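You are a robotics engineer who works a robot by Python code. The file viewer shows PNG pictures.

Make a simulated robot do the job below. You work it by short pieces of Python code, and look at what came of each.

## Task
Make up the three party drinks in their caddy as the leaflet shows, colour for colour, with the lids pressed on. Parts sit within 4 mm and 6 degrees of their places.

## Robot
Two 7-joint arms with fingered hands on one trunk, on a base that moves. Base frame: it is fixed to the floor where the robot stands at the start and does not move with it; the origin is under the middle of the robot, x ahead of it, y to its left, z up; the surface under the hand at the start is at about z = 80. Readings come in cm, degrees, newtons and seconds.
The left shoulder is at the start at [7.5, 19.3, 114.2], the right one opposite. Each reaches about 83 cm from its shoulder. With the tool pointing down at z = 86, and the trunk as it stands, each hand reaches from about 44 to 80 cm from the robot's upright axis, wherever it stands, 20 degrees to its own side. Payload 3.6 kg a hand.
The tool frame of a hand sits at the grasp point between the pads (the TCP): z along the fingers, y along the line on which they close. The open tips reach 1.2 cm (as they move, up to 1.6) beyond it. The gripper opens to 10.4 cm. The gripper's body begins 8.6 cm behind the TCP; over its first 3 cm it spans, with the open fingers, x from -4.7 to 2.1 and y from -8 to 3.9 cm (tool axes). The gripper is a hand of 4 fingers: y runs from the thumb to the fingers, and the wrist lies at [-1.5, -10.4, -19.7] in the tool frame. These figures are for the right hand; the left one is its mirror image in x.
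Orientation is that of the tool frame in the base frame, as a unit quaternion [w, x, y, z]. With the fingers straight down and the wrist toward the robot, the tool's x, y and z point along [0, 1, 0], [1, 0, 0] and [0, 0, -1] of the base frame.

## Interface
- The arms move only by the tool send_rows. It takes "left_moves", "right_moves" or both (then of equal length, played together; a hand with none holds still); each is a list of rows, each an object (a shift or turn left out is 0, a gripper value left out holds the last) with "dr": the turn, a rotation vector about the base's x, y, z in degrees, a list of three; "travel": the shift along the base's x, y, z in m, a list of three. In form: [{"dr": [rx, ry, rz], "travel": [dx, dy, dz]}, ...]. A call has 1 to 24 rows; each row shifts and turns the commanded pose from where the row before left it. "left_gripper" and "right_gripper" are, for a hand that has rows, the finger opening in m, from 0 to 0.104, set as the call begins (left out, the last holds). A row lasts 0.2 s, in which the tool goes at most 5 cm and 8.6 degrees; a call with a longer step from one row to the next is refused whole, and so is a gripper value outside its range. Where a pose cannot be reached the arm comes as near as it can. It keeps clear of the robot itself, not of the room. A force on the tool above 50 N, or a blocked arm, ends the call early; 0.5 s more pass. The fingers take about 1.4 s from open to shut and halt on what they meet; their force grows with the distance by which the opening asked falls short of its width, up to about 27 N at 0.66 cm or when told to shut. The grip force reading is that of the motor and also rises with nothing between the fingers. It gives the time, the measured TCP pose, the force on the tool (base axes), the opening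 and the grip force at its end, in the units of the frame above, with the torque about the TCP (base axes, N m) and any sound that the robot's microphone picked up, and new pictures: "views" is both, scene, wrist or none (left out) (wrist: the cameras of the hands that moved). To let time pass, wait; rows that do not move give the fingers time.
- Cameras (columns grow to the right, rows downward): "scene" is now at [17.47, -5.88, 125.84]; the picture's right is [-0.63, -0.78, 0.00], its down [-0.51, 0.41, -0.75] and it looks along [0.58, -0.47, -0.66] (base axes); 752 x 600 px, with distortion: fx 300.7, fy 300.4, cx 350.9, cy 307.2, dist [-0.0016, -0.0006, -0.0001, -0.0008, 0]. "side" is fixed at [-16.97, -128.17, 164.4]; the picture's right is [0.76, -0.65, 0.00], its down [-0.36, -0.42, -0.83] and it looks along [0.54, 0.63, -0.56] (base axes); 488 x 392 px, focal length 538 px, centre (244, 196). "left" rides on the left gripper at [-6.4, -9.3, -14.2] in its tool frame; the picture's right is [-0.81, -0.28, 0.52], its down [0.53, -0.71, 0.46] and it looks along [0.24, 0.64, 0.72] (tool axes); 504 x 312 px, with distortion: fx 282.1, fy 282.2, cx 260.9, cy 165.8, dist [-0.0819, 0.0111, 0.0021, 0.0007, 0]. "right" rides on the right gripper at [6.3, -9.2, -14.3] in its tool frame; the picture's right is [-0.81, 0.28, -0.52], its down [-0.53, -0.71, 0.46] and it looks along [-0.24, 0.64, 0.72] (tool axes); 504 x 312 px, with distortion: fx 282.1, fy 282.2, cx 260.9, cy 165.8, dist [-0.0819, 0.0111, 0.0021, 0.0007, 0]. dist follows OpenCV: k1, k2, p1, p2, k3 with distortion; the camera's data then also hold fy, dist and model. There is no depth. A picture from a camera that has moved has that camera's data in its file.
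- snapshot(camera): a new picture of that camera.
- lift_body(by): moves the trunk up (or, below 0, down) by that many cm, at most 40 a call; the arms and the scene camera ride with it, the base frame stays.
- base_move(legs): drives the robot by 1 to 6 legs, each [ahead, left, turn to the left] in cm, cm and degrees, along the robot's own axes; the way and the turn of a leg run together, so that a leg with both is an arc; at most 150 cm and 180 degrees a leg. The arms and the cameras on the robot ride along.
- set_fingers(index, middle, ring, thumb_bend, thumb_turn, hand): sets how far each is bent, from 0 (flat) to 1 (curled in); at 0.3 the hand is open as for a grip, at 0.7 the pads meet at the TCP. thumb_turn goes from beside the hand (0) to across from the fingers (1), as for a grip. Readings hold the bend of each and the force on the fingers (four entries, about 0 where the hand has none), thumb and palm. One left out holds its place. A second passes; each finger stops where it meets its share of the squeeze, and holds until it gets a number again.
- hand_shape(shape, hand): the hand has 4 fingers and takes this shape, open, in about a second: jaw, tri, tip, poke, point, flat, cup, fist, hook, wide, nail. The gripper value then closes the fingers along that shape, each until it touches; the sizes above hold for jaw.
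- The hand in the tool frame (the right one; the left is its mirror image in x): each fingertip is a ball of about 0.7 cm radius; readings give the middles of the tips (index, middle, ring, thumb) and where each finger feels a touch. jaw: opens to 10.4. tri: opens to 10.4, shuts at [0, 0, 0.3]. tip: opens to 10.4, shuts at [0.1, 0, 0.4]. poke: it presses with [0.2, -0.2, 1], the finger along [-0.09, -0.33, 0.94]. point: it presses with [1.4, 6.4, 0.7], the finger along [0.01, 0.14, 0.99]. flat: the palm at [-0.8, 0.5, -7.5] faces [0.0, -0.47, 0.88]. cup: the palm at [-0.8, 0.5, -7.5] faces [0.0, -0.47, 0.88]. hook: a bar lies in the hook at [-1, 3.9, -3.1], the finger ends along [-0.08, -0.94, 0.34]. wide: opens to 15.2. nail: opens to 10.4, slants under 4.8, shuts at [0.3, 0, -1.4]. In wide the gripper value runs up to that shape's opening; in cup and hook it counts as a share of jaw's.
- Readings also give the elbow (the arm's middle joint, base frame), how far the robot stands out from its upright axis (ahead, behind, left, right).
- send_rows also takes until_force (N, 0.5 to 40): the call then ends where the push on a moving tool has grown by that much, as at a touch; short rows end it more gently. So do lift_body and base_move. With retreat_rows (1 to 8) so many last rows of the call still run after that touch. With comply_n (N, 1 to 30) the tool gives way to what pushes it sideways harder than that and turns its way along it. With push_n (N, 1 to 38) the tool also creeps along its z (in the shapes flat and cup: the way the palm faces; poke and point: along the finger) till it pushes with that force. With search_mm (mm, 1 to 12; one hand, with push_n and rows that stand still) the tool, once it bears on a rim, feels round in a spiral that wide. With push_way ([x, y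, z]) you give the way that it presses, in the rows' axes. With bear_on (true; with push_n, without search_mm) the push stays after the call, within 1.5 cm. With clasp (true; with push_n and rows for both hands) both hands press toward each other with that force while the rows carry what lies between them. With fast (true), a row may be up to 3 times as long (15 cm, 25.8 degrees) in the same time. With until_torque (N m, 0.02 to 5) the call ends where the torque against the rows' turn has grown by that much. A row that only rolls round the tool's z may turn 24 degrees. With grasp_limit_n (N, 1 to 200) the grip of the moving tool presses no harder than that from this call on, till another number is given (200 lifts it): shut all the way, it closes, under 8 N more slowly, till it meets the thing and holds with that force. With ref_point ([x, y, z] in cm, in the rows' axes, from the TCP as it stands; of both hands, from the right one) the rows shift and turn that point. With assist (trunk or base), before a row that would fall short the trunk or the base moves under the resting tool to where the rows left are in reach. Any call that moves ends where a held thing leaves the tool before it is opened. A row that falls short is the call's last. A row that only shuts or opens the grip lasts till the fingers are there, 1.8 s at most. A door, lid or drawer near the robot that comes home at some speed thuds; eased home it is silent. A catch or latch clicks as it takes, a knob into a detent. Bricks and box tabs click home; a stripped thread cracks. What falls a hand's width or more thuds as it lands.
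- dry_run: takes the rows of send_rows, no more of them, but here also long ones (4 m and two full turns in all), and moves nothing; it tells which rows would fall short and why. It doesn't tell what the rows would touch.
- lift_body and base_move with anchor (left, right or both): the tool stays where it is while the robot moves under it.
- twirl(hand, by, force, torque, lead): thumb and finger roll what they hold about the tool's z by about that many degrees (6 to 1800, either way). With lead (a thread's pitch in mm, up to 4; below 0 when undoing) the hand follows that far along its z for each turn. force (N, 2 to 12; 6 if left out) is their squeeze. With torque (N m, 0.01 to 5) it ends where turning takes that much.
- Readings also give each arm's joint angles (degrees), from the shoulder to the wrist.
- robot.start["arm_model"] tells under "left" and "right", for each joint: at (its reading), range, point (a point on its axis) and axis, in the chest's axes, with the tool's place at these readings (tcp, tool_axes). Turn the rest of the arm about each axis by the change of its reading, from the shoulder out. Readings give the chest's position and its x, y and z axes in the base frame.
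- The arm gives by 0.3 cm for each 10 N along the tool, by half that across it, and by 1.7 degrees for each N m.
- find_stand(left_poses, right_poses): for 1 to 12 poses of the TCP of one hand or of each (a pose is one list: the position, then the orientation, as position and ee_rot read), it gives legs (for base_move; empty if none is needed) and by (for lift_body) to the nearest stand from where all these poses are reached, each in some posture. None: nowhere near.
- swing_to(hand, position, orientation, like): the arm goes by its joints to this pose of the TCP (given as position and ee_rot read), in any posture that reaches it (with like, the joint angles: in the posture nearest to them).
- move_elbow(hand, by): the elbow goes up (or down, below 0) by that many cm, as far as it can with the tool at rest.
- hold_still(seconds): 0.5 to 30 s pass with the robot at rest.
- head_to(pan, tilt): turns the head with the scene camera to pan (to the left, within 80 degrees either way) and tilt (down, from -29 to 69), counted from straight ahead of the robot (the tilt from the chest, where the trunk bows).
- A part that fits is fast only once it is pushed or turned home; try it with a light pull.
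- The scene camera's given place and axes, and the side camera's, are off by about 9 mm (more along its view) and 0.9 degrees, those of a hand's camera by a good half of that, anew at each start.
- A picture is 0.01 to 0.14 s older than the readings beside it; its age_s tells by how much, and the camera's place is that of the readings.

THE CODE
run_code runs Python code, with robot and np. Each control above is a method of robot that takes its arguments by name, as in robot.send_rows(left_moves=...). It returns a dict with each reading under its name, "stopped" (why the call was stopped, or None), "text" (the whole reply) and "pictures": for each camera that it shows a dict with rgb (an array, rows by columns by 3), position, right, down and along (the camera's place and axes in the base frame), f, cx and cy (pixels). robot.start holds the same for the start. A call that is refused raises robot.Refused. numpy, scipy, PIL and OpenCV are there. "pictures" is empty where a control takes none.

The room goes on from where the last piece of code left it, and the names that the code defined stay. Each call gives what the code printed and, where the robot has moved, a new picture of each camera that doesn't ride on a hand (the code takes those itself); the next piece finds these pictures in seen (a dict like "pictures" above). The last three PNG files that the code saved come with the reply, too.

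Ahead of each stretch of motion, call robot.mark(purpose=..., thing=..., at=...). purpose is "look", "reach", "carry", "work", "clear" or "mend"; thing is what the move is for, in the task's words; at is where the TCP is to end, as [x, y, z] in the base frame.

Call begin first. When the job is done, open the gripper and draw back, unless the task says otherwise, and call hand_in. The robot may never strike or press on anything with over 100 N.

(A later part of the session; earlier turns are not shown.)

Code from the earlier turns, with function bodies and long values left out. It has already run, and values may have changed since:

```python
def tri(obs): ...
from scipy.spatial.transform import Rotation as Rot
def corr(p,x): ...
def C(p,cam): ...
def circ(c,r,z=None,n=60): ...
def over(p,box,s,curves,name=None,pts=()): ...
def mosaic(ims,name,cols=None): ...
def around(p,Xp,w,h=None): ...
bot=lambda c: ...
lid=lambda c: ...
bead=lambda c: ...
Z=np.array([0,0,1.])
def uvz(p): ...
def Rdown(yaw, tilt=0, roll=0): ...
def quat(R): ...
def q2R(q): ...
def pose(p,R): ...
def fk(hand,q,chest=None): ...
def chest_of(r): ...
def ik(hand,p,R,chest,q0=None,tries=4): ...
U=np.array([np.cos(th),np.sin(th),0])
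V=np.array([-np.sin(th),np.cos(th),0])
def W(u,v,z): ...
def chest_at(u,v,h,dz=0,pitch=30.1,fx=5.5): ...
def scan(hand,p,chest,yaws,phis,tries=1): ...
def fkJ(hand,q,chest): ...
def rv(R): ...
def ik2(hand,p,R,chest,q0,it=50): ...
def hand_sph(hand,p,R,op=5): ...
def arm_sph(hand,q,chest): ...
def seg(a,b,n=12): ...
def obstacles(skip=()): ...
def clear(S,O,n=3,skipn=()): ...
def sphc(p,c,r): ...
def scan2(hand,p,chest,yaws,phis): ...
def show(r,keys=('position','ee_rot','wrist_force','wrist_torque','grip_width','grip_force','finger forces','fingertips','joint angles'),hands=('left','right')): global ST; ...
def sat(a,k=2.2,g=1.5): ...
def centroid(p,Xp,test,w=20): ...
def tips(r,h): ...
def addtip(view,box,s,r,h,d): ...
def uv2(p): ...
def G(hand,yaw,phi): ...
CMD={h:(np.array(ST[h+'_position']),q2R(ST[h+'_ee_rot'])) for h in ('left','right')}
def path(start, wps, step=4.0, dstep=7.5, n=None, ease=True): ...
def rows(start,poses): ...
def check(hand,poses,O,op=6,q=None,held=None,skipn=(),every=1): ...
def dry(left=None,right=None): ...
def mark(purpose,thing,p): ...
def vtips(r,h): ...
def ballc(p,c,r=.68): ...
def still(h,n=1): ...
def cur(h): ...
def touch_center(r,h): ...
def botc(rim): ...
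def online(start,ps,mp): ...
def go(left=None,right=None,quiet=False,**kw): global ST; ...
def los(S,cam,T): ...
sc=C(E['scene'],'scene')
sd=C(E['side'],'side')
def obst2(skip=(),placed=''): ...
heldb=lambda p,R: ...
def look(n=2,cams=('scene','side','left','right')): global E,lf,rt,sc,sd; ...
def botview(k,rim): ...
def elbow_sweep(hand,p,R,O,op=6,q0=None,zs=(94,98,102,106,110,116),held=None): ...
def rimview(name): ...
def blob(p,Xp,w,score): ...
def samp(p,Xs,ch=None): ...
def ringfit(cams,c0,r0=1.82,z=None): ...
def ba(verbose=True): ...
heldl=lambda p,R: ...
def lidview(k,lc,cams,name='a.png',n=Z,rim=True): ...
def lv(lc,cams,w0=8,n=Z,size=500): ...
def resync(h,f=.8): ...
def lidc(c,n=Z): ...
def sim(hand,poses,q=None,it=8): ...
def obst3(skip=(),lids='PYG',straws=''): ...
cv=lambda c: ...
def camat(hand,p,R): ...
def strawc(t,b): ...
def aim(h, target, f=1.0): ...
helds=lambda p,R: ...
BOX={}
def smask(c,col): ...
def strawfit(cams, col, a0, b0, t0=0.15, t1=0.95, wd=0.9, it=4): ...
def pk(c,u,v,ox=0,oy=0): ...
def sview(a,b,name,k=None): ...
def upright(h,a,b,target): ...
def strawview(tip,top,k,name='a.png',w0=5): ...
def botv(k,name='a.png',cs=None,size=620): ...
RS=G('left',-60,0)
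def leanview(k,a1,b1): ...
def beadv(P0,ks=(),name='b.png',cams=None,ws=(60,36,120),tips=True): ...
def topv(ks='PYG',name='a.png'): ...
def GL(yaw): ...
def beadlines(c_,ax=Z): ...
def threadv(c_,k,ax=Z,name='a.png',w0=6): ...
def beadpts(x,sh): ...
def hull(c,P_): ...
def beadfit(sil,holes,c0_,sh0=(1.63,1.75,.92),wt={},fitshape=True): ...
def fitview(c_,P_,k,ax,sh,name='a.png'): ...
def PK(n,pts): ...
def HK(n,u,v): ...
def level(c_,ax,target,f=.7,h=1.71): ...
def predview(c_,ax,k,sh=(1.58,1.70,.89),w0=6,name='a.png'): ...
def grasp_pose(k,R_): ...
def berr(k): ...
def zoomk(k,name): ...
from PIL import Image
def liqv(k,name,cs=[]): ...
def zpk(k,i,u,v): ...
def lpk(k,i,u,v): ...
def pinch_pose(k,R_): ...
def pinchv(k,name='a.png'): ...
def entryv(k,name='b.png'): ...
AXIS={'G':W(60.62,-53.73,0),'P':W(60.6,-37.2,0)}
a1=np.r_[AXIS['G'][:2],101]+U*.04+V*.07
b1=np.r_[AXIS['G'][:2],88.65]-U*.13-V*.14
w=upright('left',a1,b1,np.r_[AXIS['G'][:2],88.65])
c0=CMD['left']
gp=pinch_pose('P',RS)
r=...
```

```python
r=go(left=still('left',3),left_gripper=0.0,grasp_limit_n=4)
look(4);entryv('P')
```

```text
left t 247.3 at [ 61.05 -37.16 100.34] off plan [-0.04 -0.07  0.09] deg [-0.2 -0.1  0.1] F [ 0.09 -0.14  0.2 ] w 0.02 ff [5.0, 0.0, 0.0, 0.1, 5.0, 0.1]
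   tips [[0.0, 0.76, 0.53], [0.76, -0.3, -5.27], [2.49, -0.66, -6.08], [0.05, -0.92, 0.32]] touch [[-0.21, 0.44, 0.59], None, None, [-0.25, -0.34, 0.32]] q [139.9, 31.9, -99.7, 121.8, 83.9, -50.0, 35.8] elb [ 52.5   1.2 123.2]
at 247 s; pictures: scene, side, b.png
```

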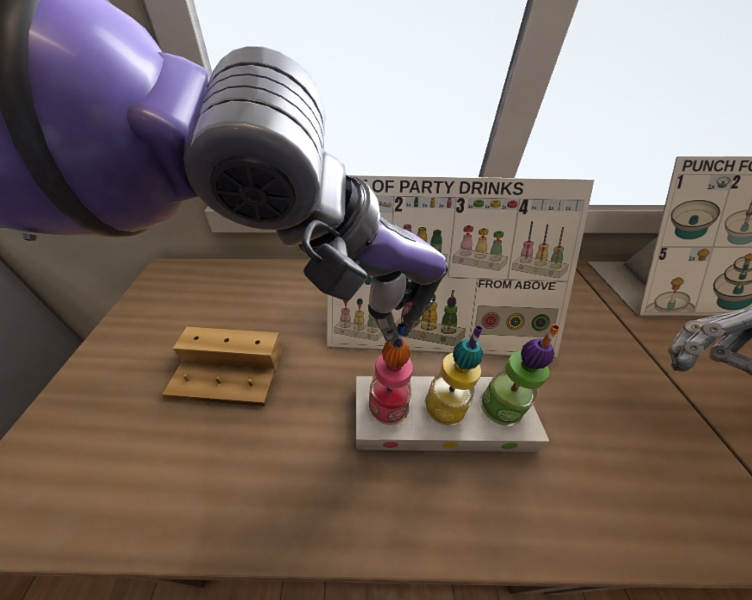

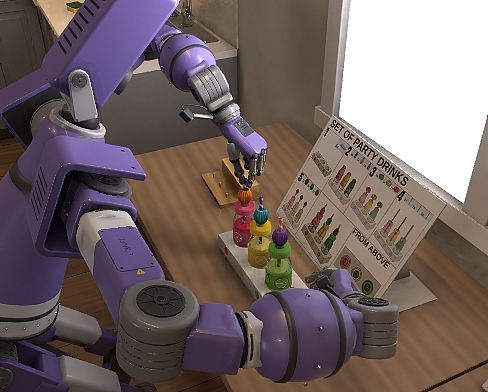

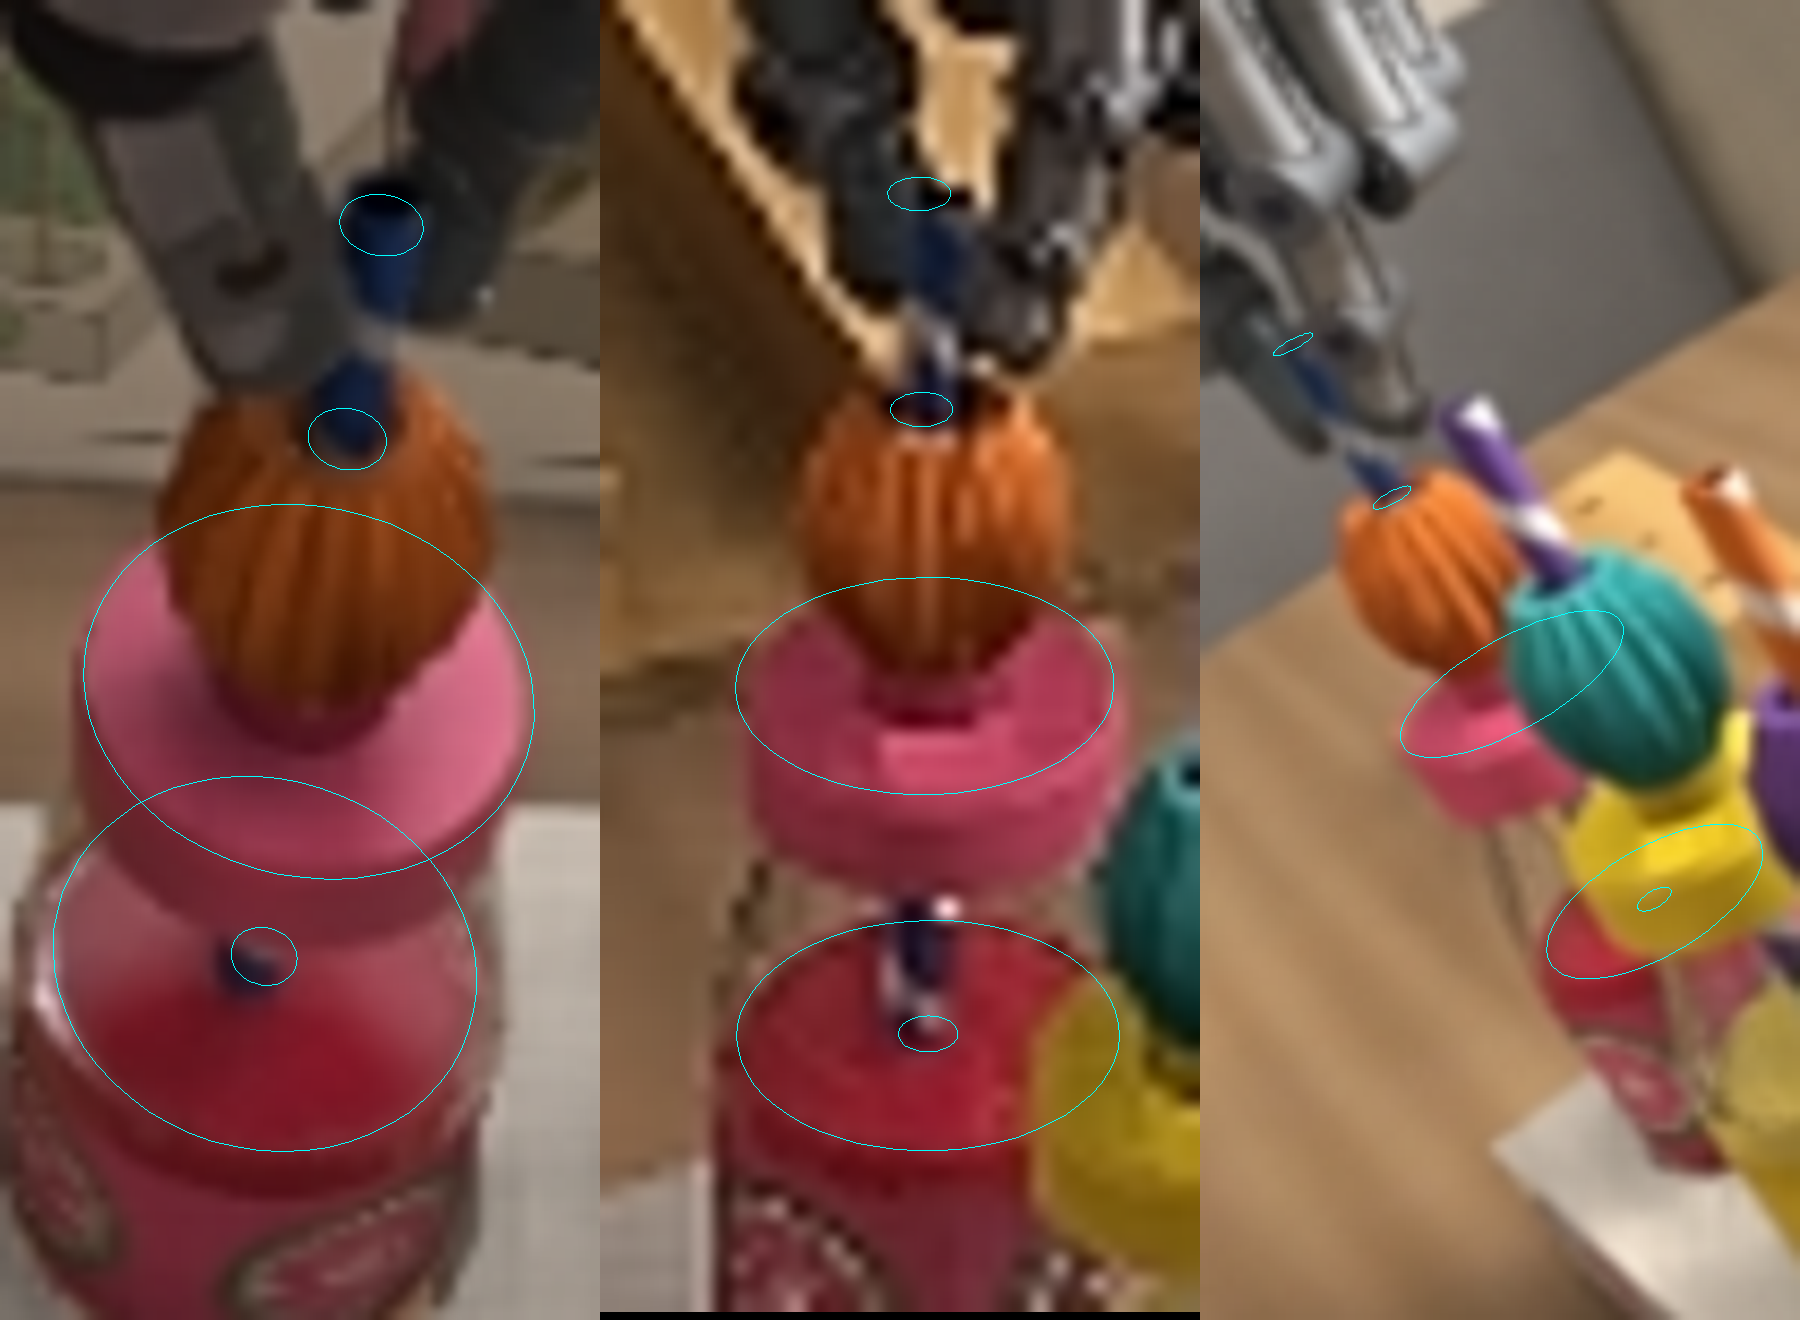

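```python
a1=W(60.89,-37.27,101.0);b1=W(60.46,-37.04,88.65)
w=upright('left',a1,b1,W(60.62,-37.22,88.65));print(uv2(w[0]-CMD['left'][0]))
c0=CMD['left']
mark('mend','blue straw',w[0])
r=go(left=[(c0[0]+Z*.35,c0[1]),(w[0]+Z*.45,w[1]),(w[0]+Z*.3,w[1])])
look(4);entryv('P')
```

```text
[-0.25  0.04  0.01]
left t 248.3 at [ 60.92 -36.96 100.57] off plan [0.08 0.08 0.01] deg [-0.1 -0.2  0.2] F [-0.49  0.28  0.4 ] w 0.02 ff [4.9, 0.0, 0.0, 0.0, 5.0, 0.0]
   tips [[0.0, 0.76, 0.53], [0.74, -0.4, -5.4], [2.46, -0.58, -6.2], [0.05, -0.92, 0.32]] touch [[-0.12, 0.38, 0.42], None, None, [-0.22, -0.25, 0.28]] q [140.1, 32.9, -99.5, 124.2, 80.4, -49.5, 38.4] elb [ 52.4   1.6 123.3]
at 248 s; pictures: scene, side, b.png
```

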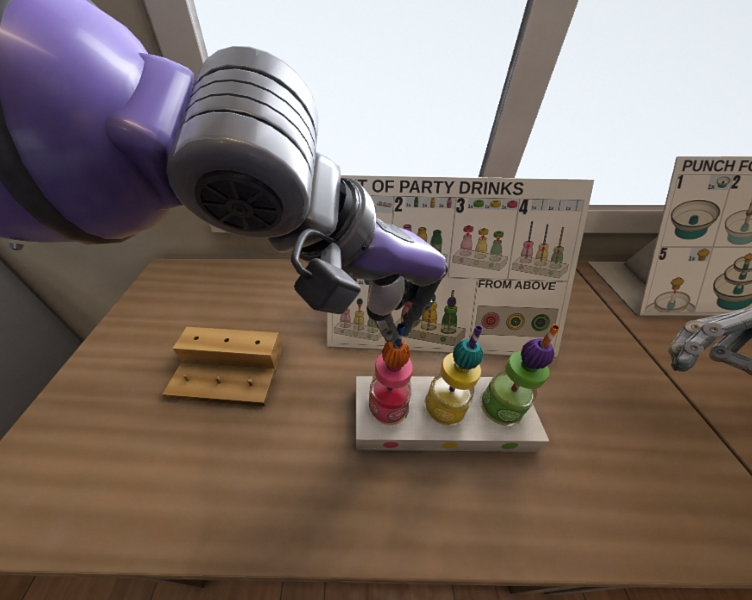

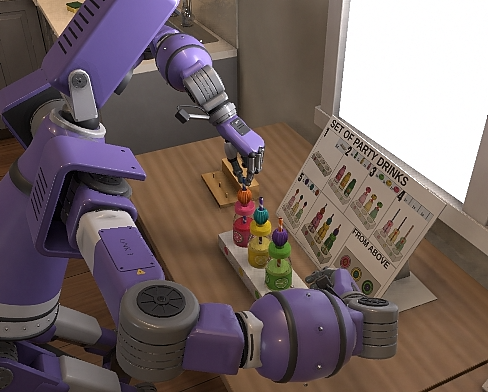

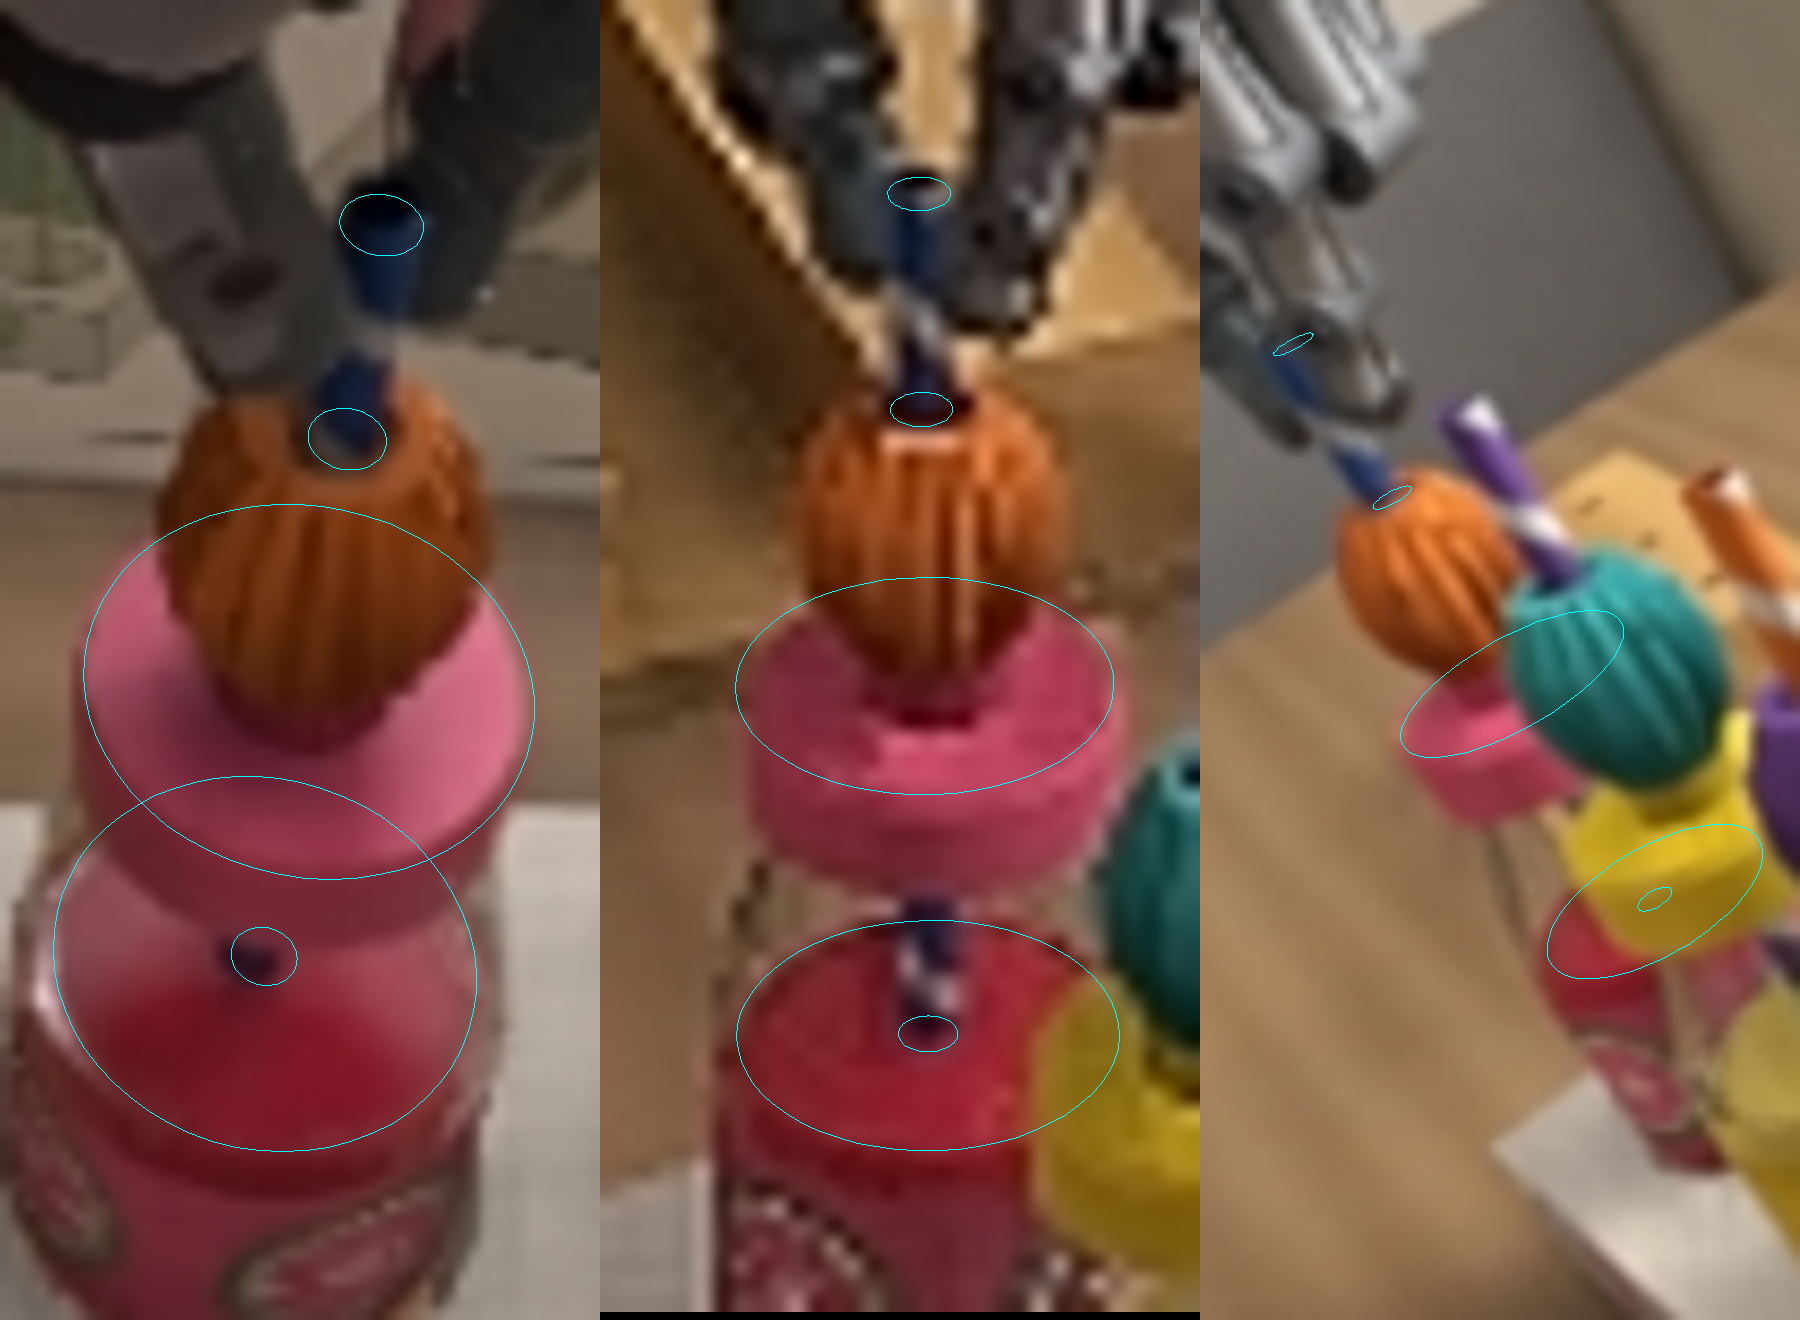

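```python
a1=W(60.6,-37.2,101.0);b1=W(60.66,-37.03,88.65)
w=upright('left',a1,b1,W(60.62,-37.19,88.65));print(uv2(w[0]-CMD['left'][0]))
mark('mend','blue straw',w[0]-Z*.25)
r=go(left=[(w[0]+Z*.08,w[1]),(w[0]+Z*.03,w[1]),(w[0]-Z*.12,w[1]),(w[0]-Z*.22,w[1])])
look(4);entryv('P')
```

```text
[ 0.02  0.   -0.  ]
left t 249.5 at [ 61.   -36.96 100.54] off plan [0.13 0.08 0.2 ] deg [-0.3 -0.6  0.2] F [0.29 0.08 0.2 ] w 0.02 ff [5.0, 0.1, 0.1, 0.0, 5.0, 0.0]
   tips [[0.0, 0.76, 0.53], [0.74, -0.4, -5.4], [2.46, -0.58, -6.2], [0.05, -0.92, 0.32]] touch [[-0.21, 0.32, 0.52], None, None, [-0.19, -0.28, 0.32]] q [139.5, 33.4, -99.5, 124.5, 79.7, -48.9, 38.6] elb [ 52.2   1.9 122.8]
at 250 s; pictures: scene, side, b.png
```

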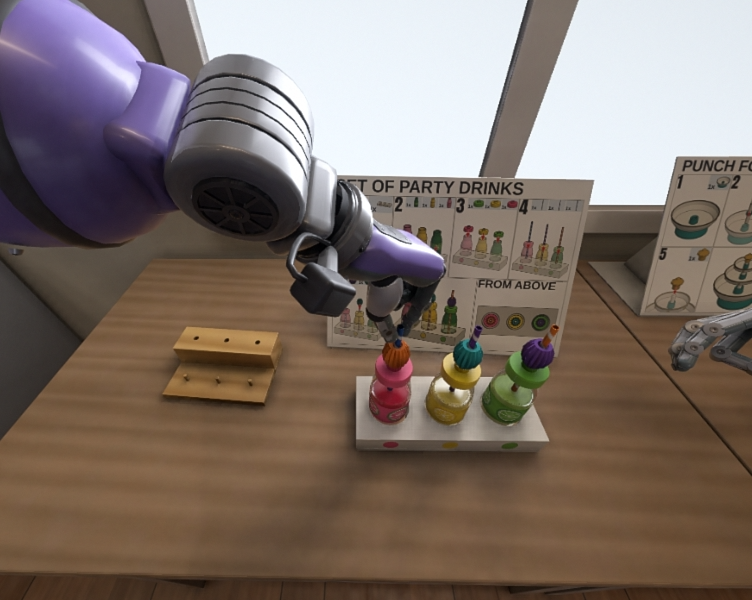

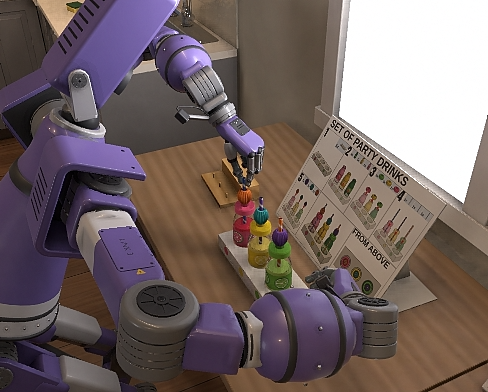

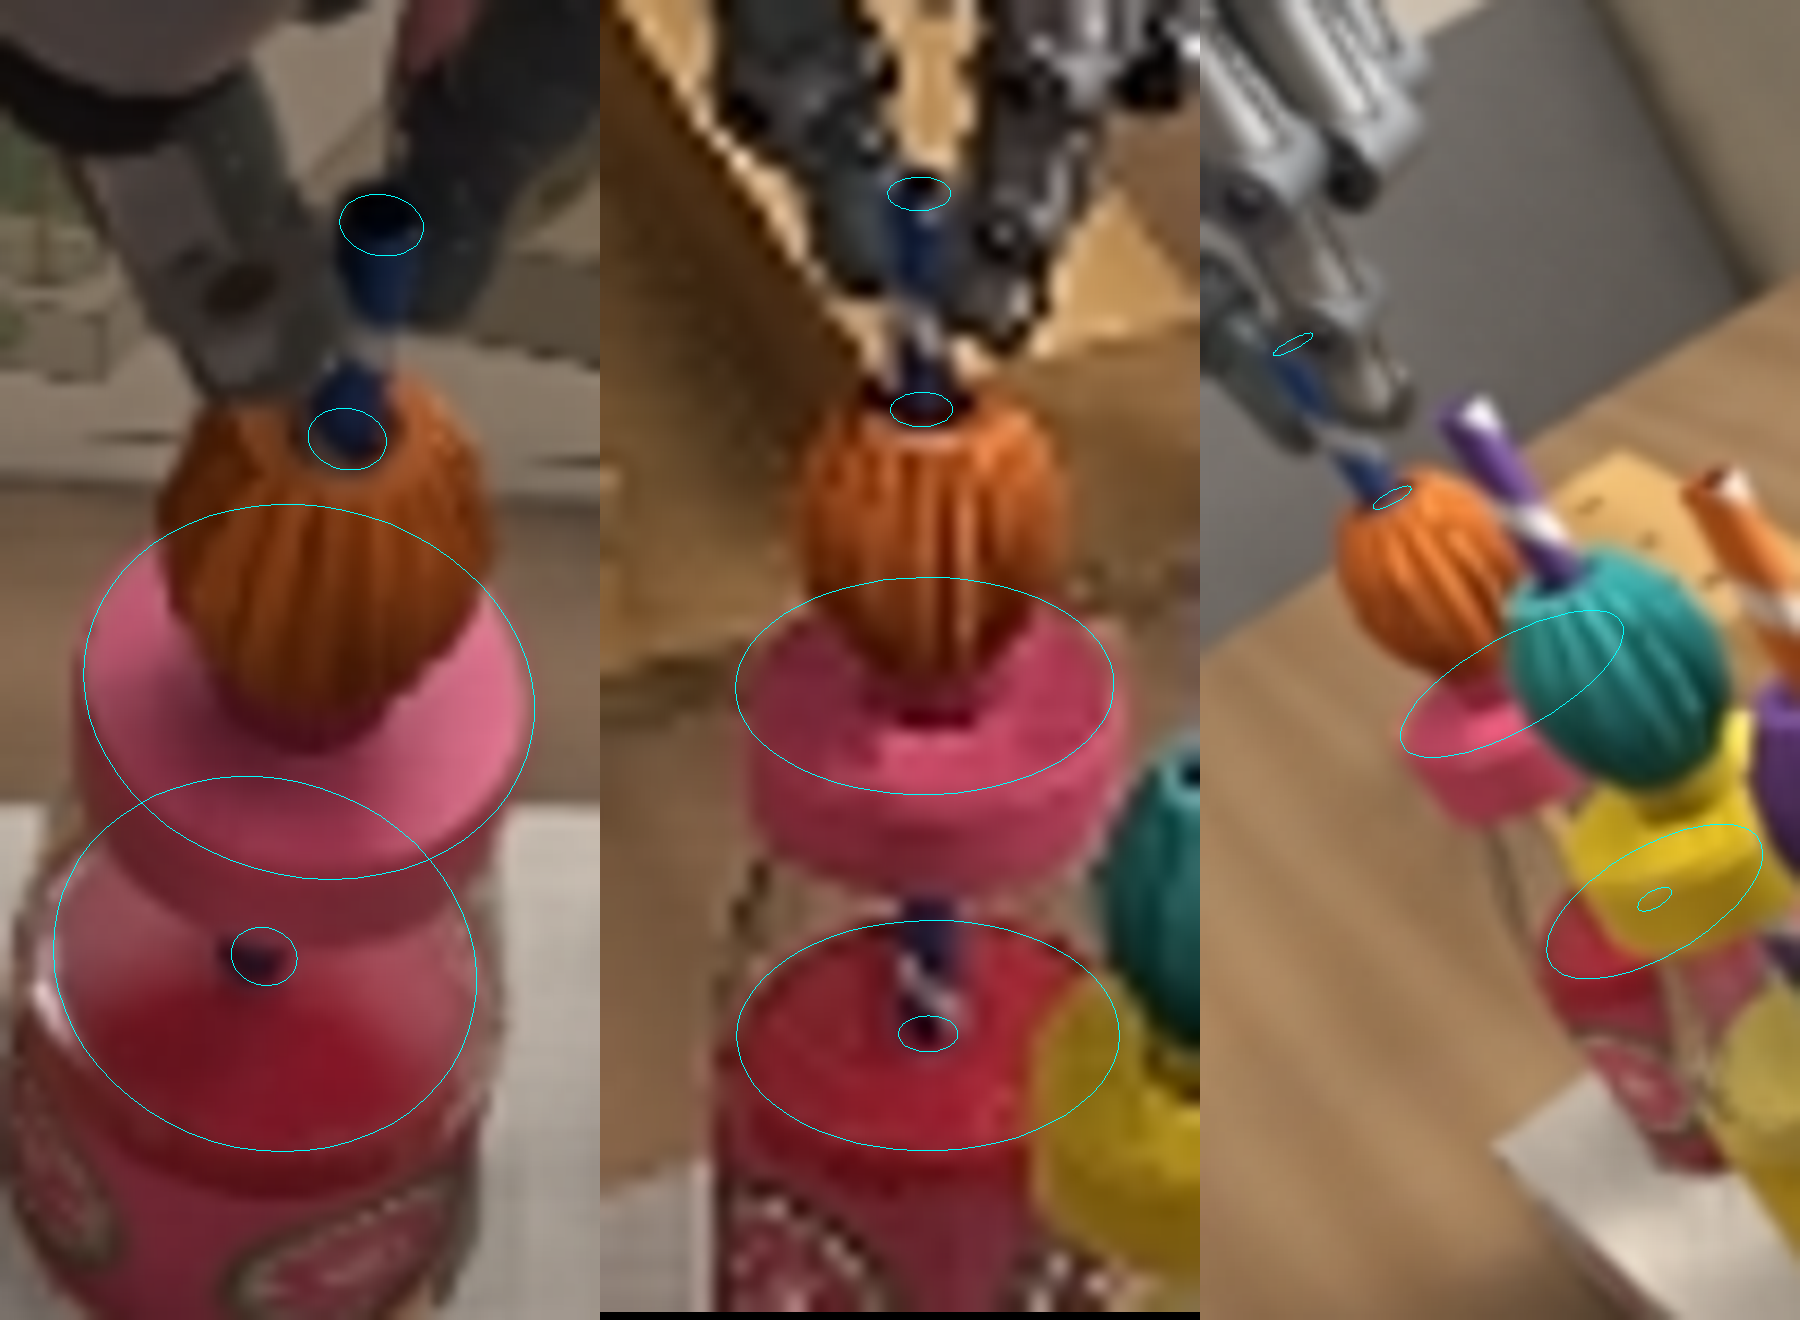

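```python
c0=CMD['left']
M=Rot.from_rotvec(np.radians(-1.2*U)).as_matrix();print(uv2(M@Z))
w=(c0[0]+V*.04+U*.02,M@c0[1])
mark('mend','blue straw',w[0]-Z*.12)
r=go(left=[(w[0]+Z*.12,w[1]),(w[0]+Z*.05,w[1]),(w[0]-Z*.12,w[1])])
look(4);entryv('P')
```

```text
[-0.    0.02  1.  ]
left t 250.6 at [ 60.82 -37.1  100.45] off plan [-0.07 -0.1   0.23] deg [-0.2 -0.1  0.1] F [-0.34 -1.03  0.2 ] w 0.02 ff [5.1, 0.0, 0.0, 0.0, 5.0, 0.0]
   tips [[0.0, 0.76, 0.53], [0.74, -0.4, -5.4], [2.46, -0.58, -6.2], [0.05, -0.92, 0.32]] touch [[-0.2, 0.42, 0.48], None, None, [-0.23, -0.29, 0.4]] q [138.7, 34.4, -99.4, 125.0, 78.9, -47.8, 38.8] elb [ 52.2   2.6 122.6]
at 251 s; pictures: scene, side, b.png
```

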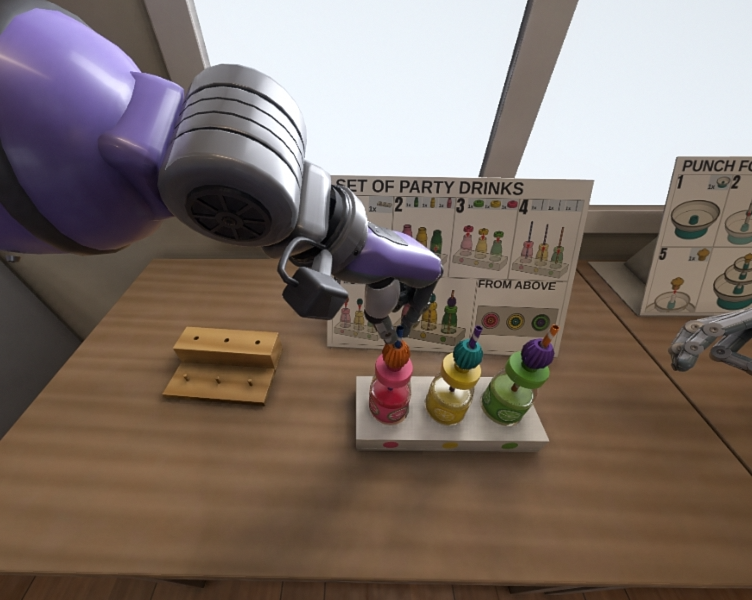

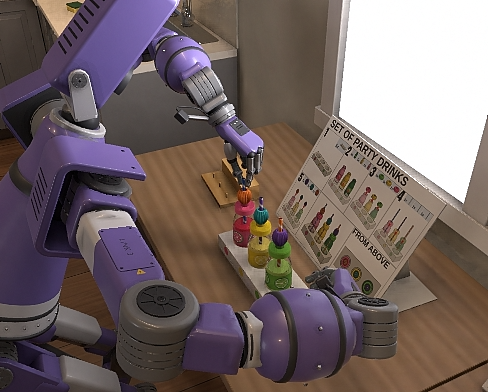

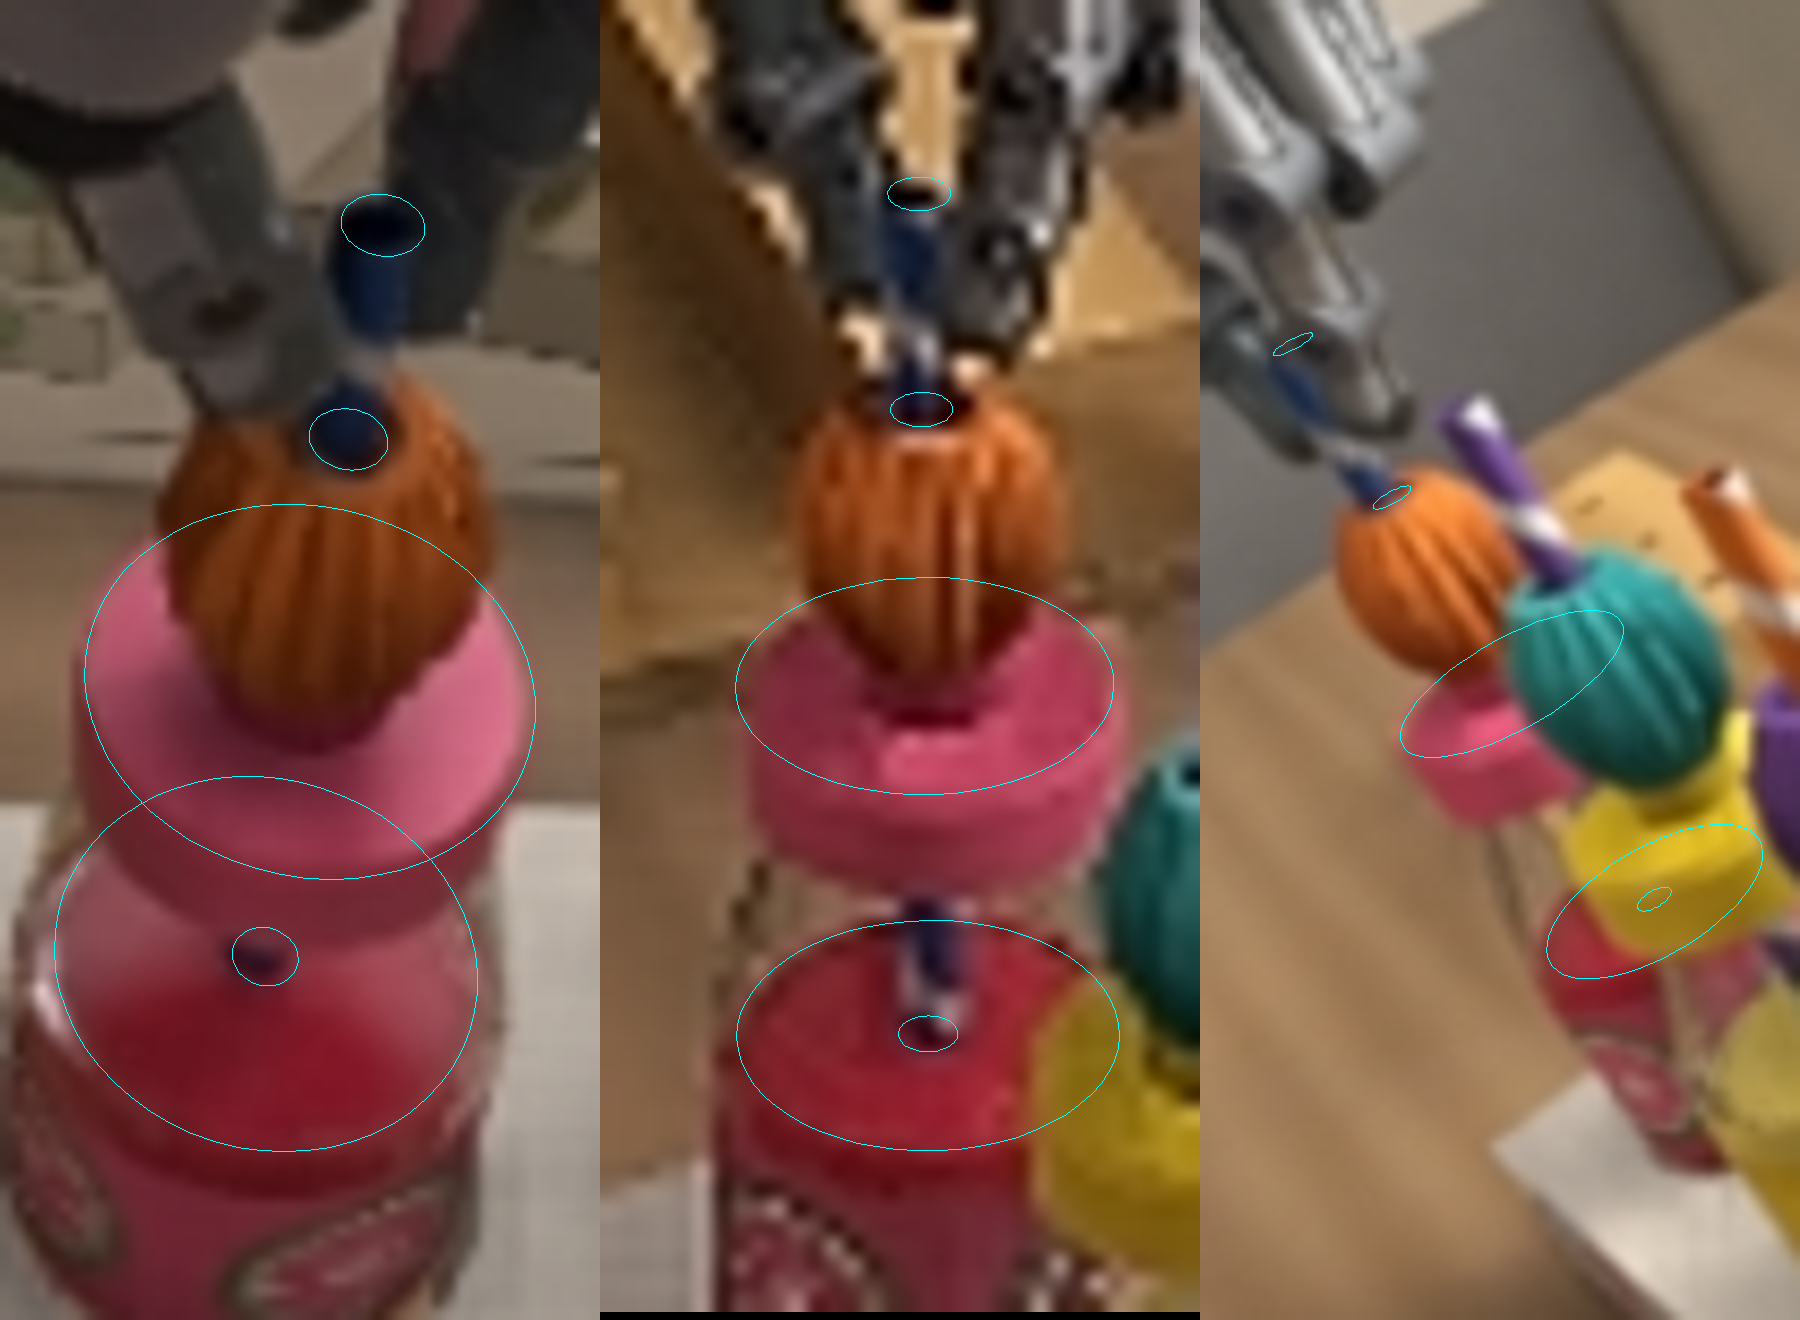

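```python
c0=CMD['left'];end=W(57,-12,105)
mark('clear','blue straw',end)
r=go(left=still('left',2),left_gripper=.026)
if max(r['left_finger forces'])<.8:
    r=go(left=[(c0[0]+Z*z,c0[1]) for z in (1.2,2.8)]+path((c0[0]+Z*2.8,c0[1]),[(c0[0]+Z*5+V*4-U*.4,RS),(end,RS)]),left_gripper=.05)
look(8)
AXIS['Y']=W(60.58,-45.44,0)
def entryv2(ks,name):
    ims=[]
    for k in ks:
        for c,w_ in ((sc,66),(sd,40)):
            ax_=AXIS[k];f=lambda z:np.r_[ax_[:2],z]
            bb=around(c,f(94.2),w_,int(w_*1.9));s=480/w_;BOX[(k,id(c))]=(bb,s)
            ims.append(over(c,bb,s,[circ(f(88.65),2.38),circ(f(88.65),.37),circ(f(93.96),2.3),circ(f(97.96),.55),circ(f(101),.37)]))
    mosaic(ims,name)
entryv2('PG','a.png');entryv2('Y','b.png')
Image.fromarray(np.clip(sc['rgb'],0,255).astype('uint8')).crop((320,170,600,460)).resize((1120,1160),Image.LANCZOS).save('c.png')
```

```text
left t 252.4 at [ 60.81 -37.1  100.44] off plan [-0.08 -0.1   0.22] deg [-0.2 -0.1  0.1] F [0.12 0.1  0.29] w 2.72 ff [0.0, 0.0, 0.1, 0.0, 0.1, 0.0]
   tips [[0.12, 2.15, 0.46], [0.96, -0.46, -4.8], [2.5, -0.71, -5.49], [-0.02, -2.09, 0.28]] touch None q [138.7, 34.4, -99.4, 125.0, 78.9, -47.8, 38.8] elb [ 52.2   2.6 122.6]
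left t 255.1 at [ 57.   -12.03 105.13] off plan [-0.   -0.03  0.13] deg [-0.5 -0.1  0.1] F [-0.25 -0.59  0.  ] w 4.74 ff [0.0, 0.0, 0.1, 0.0, 0.0, 0.1]
   tips [[0.06, 3.24, 0.39], [0.86, -0.42, -4.72], [2.5, -0.71, -5.49], [-0.03, -3.28, 0.32]] touch None q [141.3, 81.3, -90.1, 129.9, 112.9, -67.1, -10.6] elb [ 33.   17.1 117. ]
at 255 s; pictures: scene, side, a.png, b.png, c.png
```

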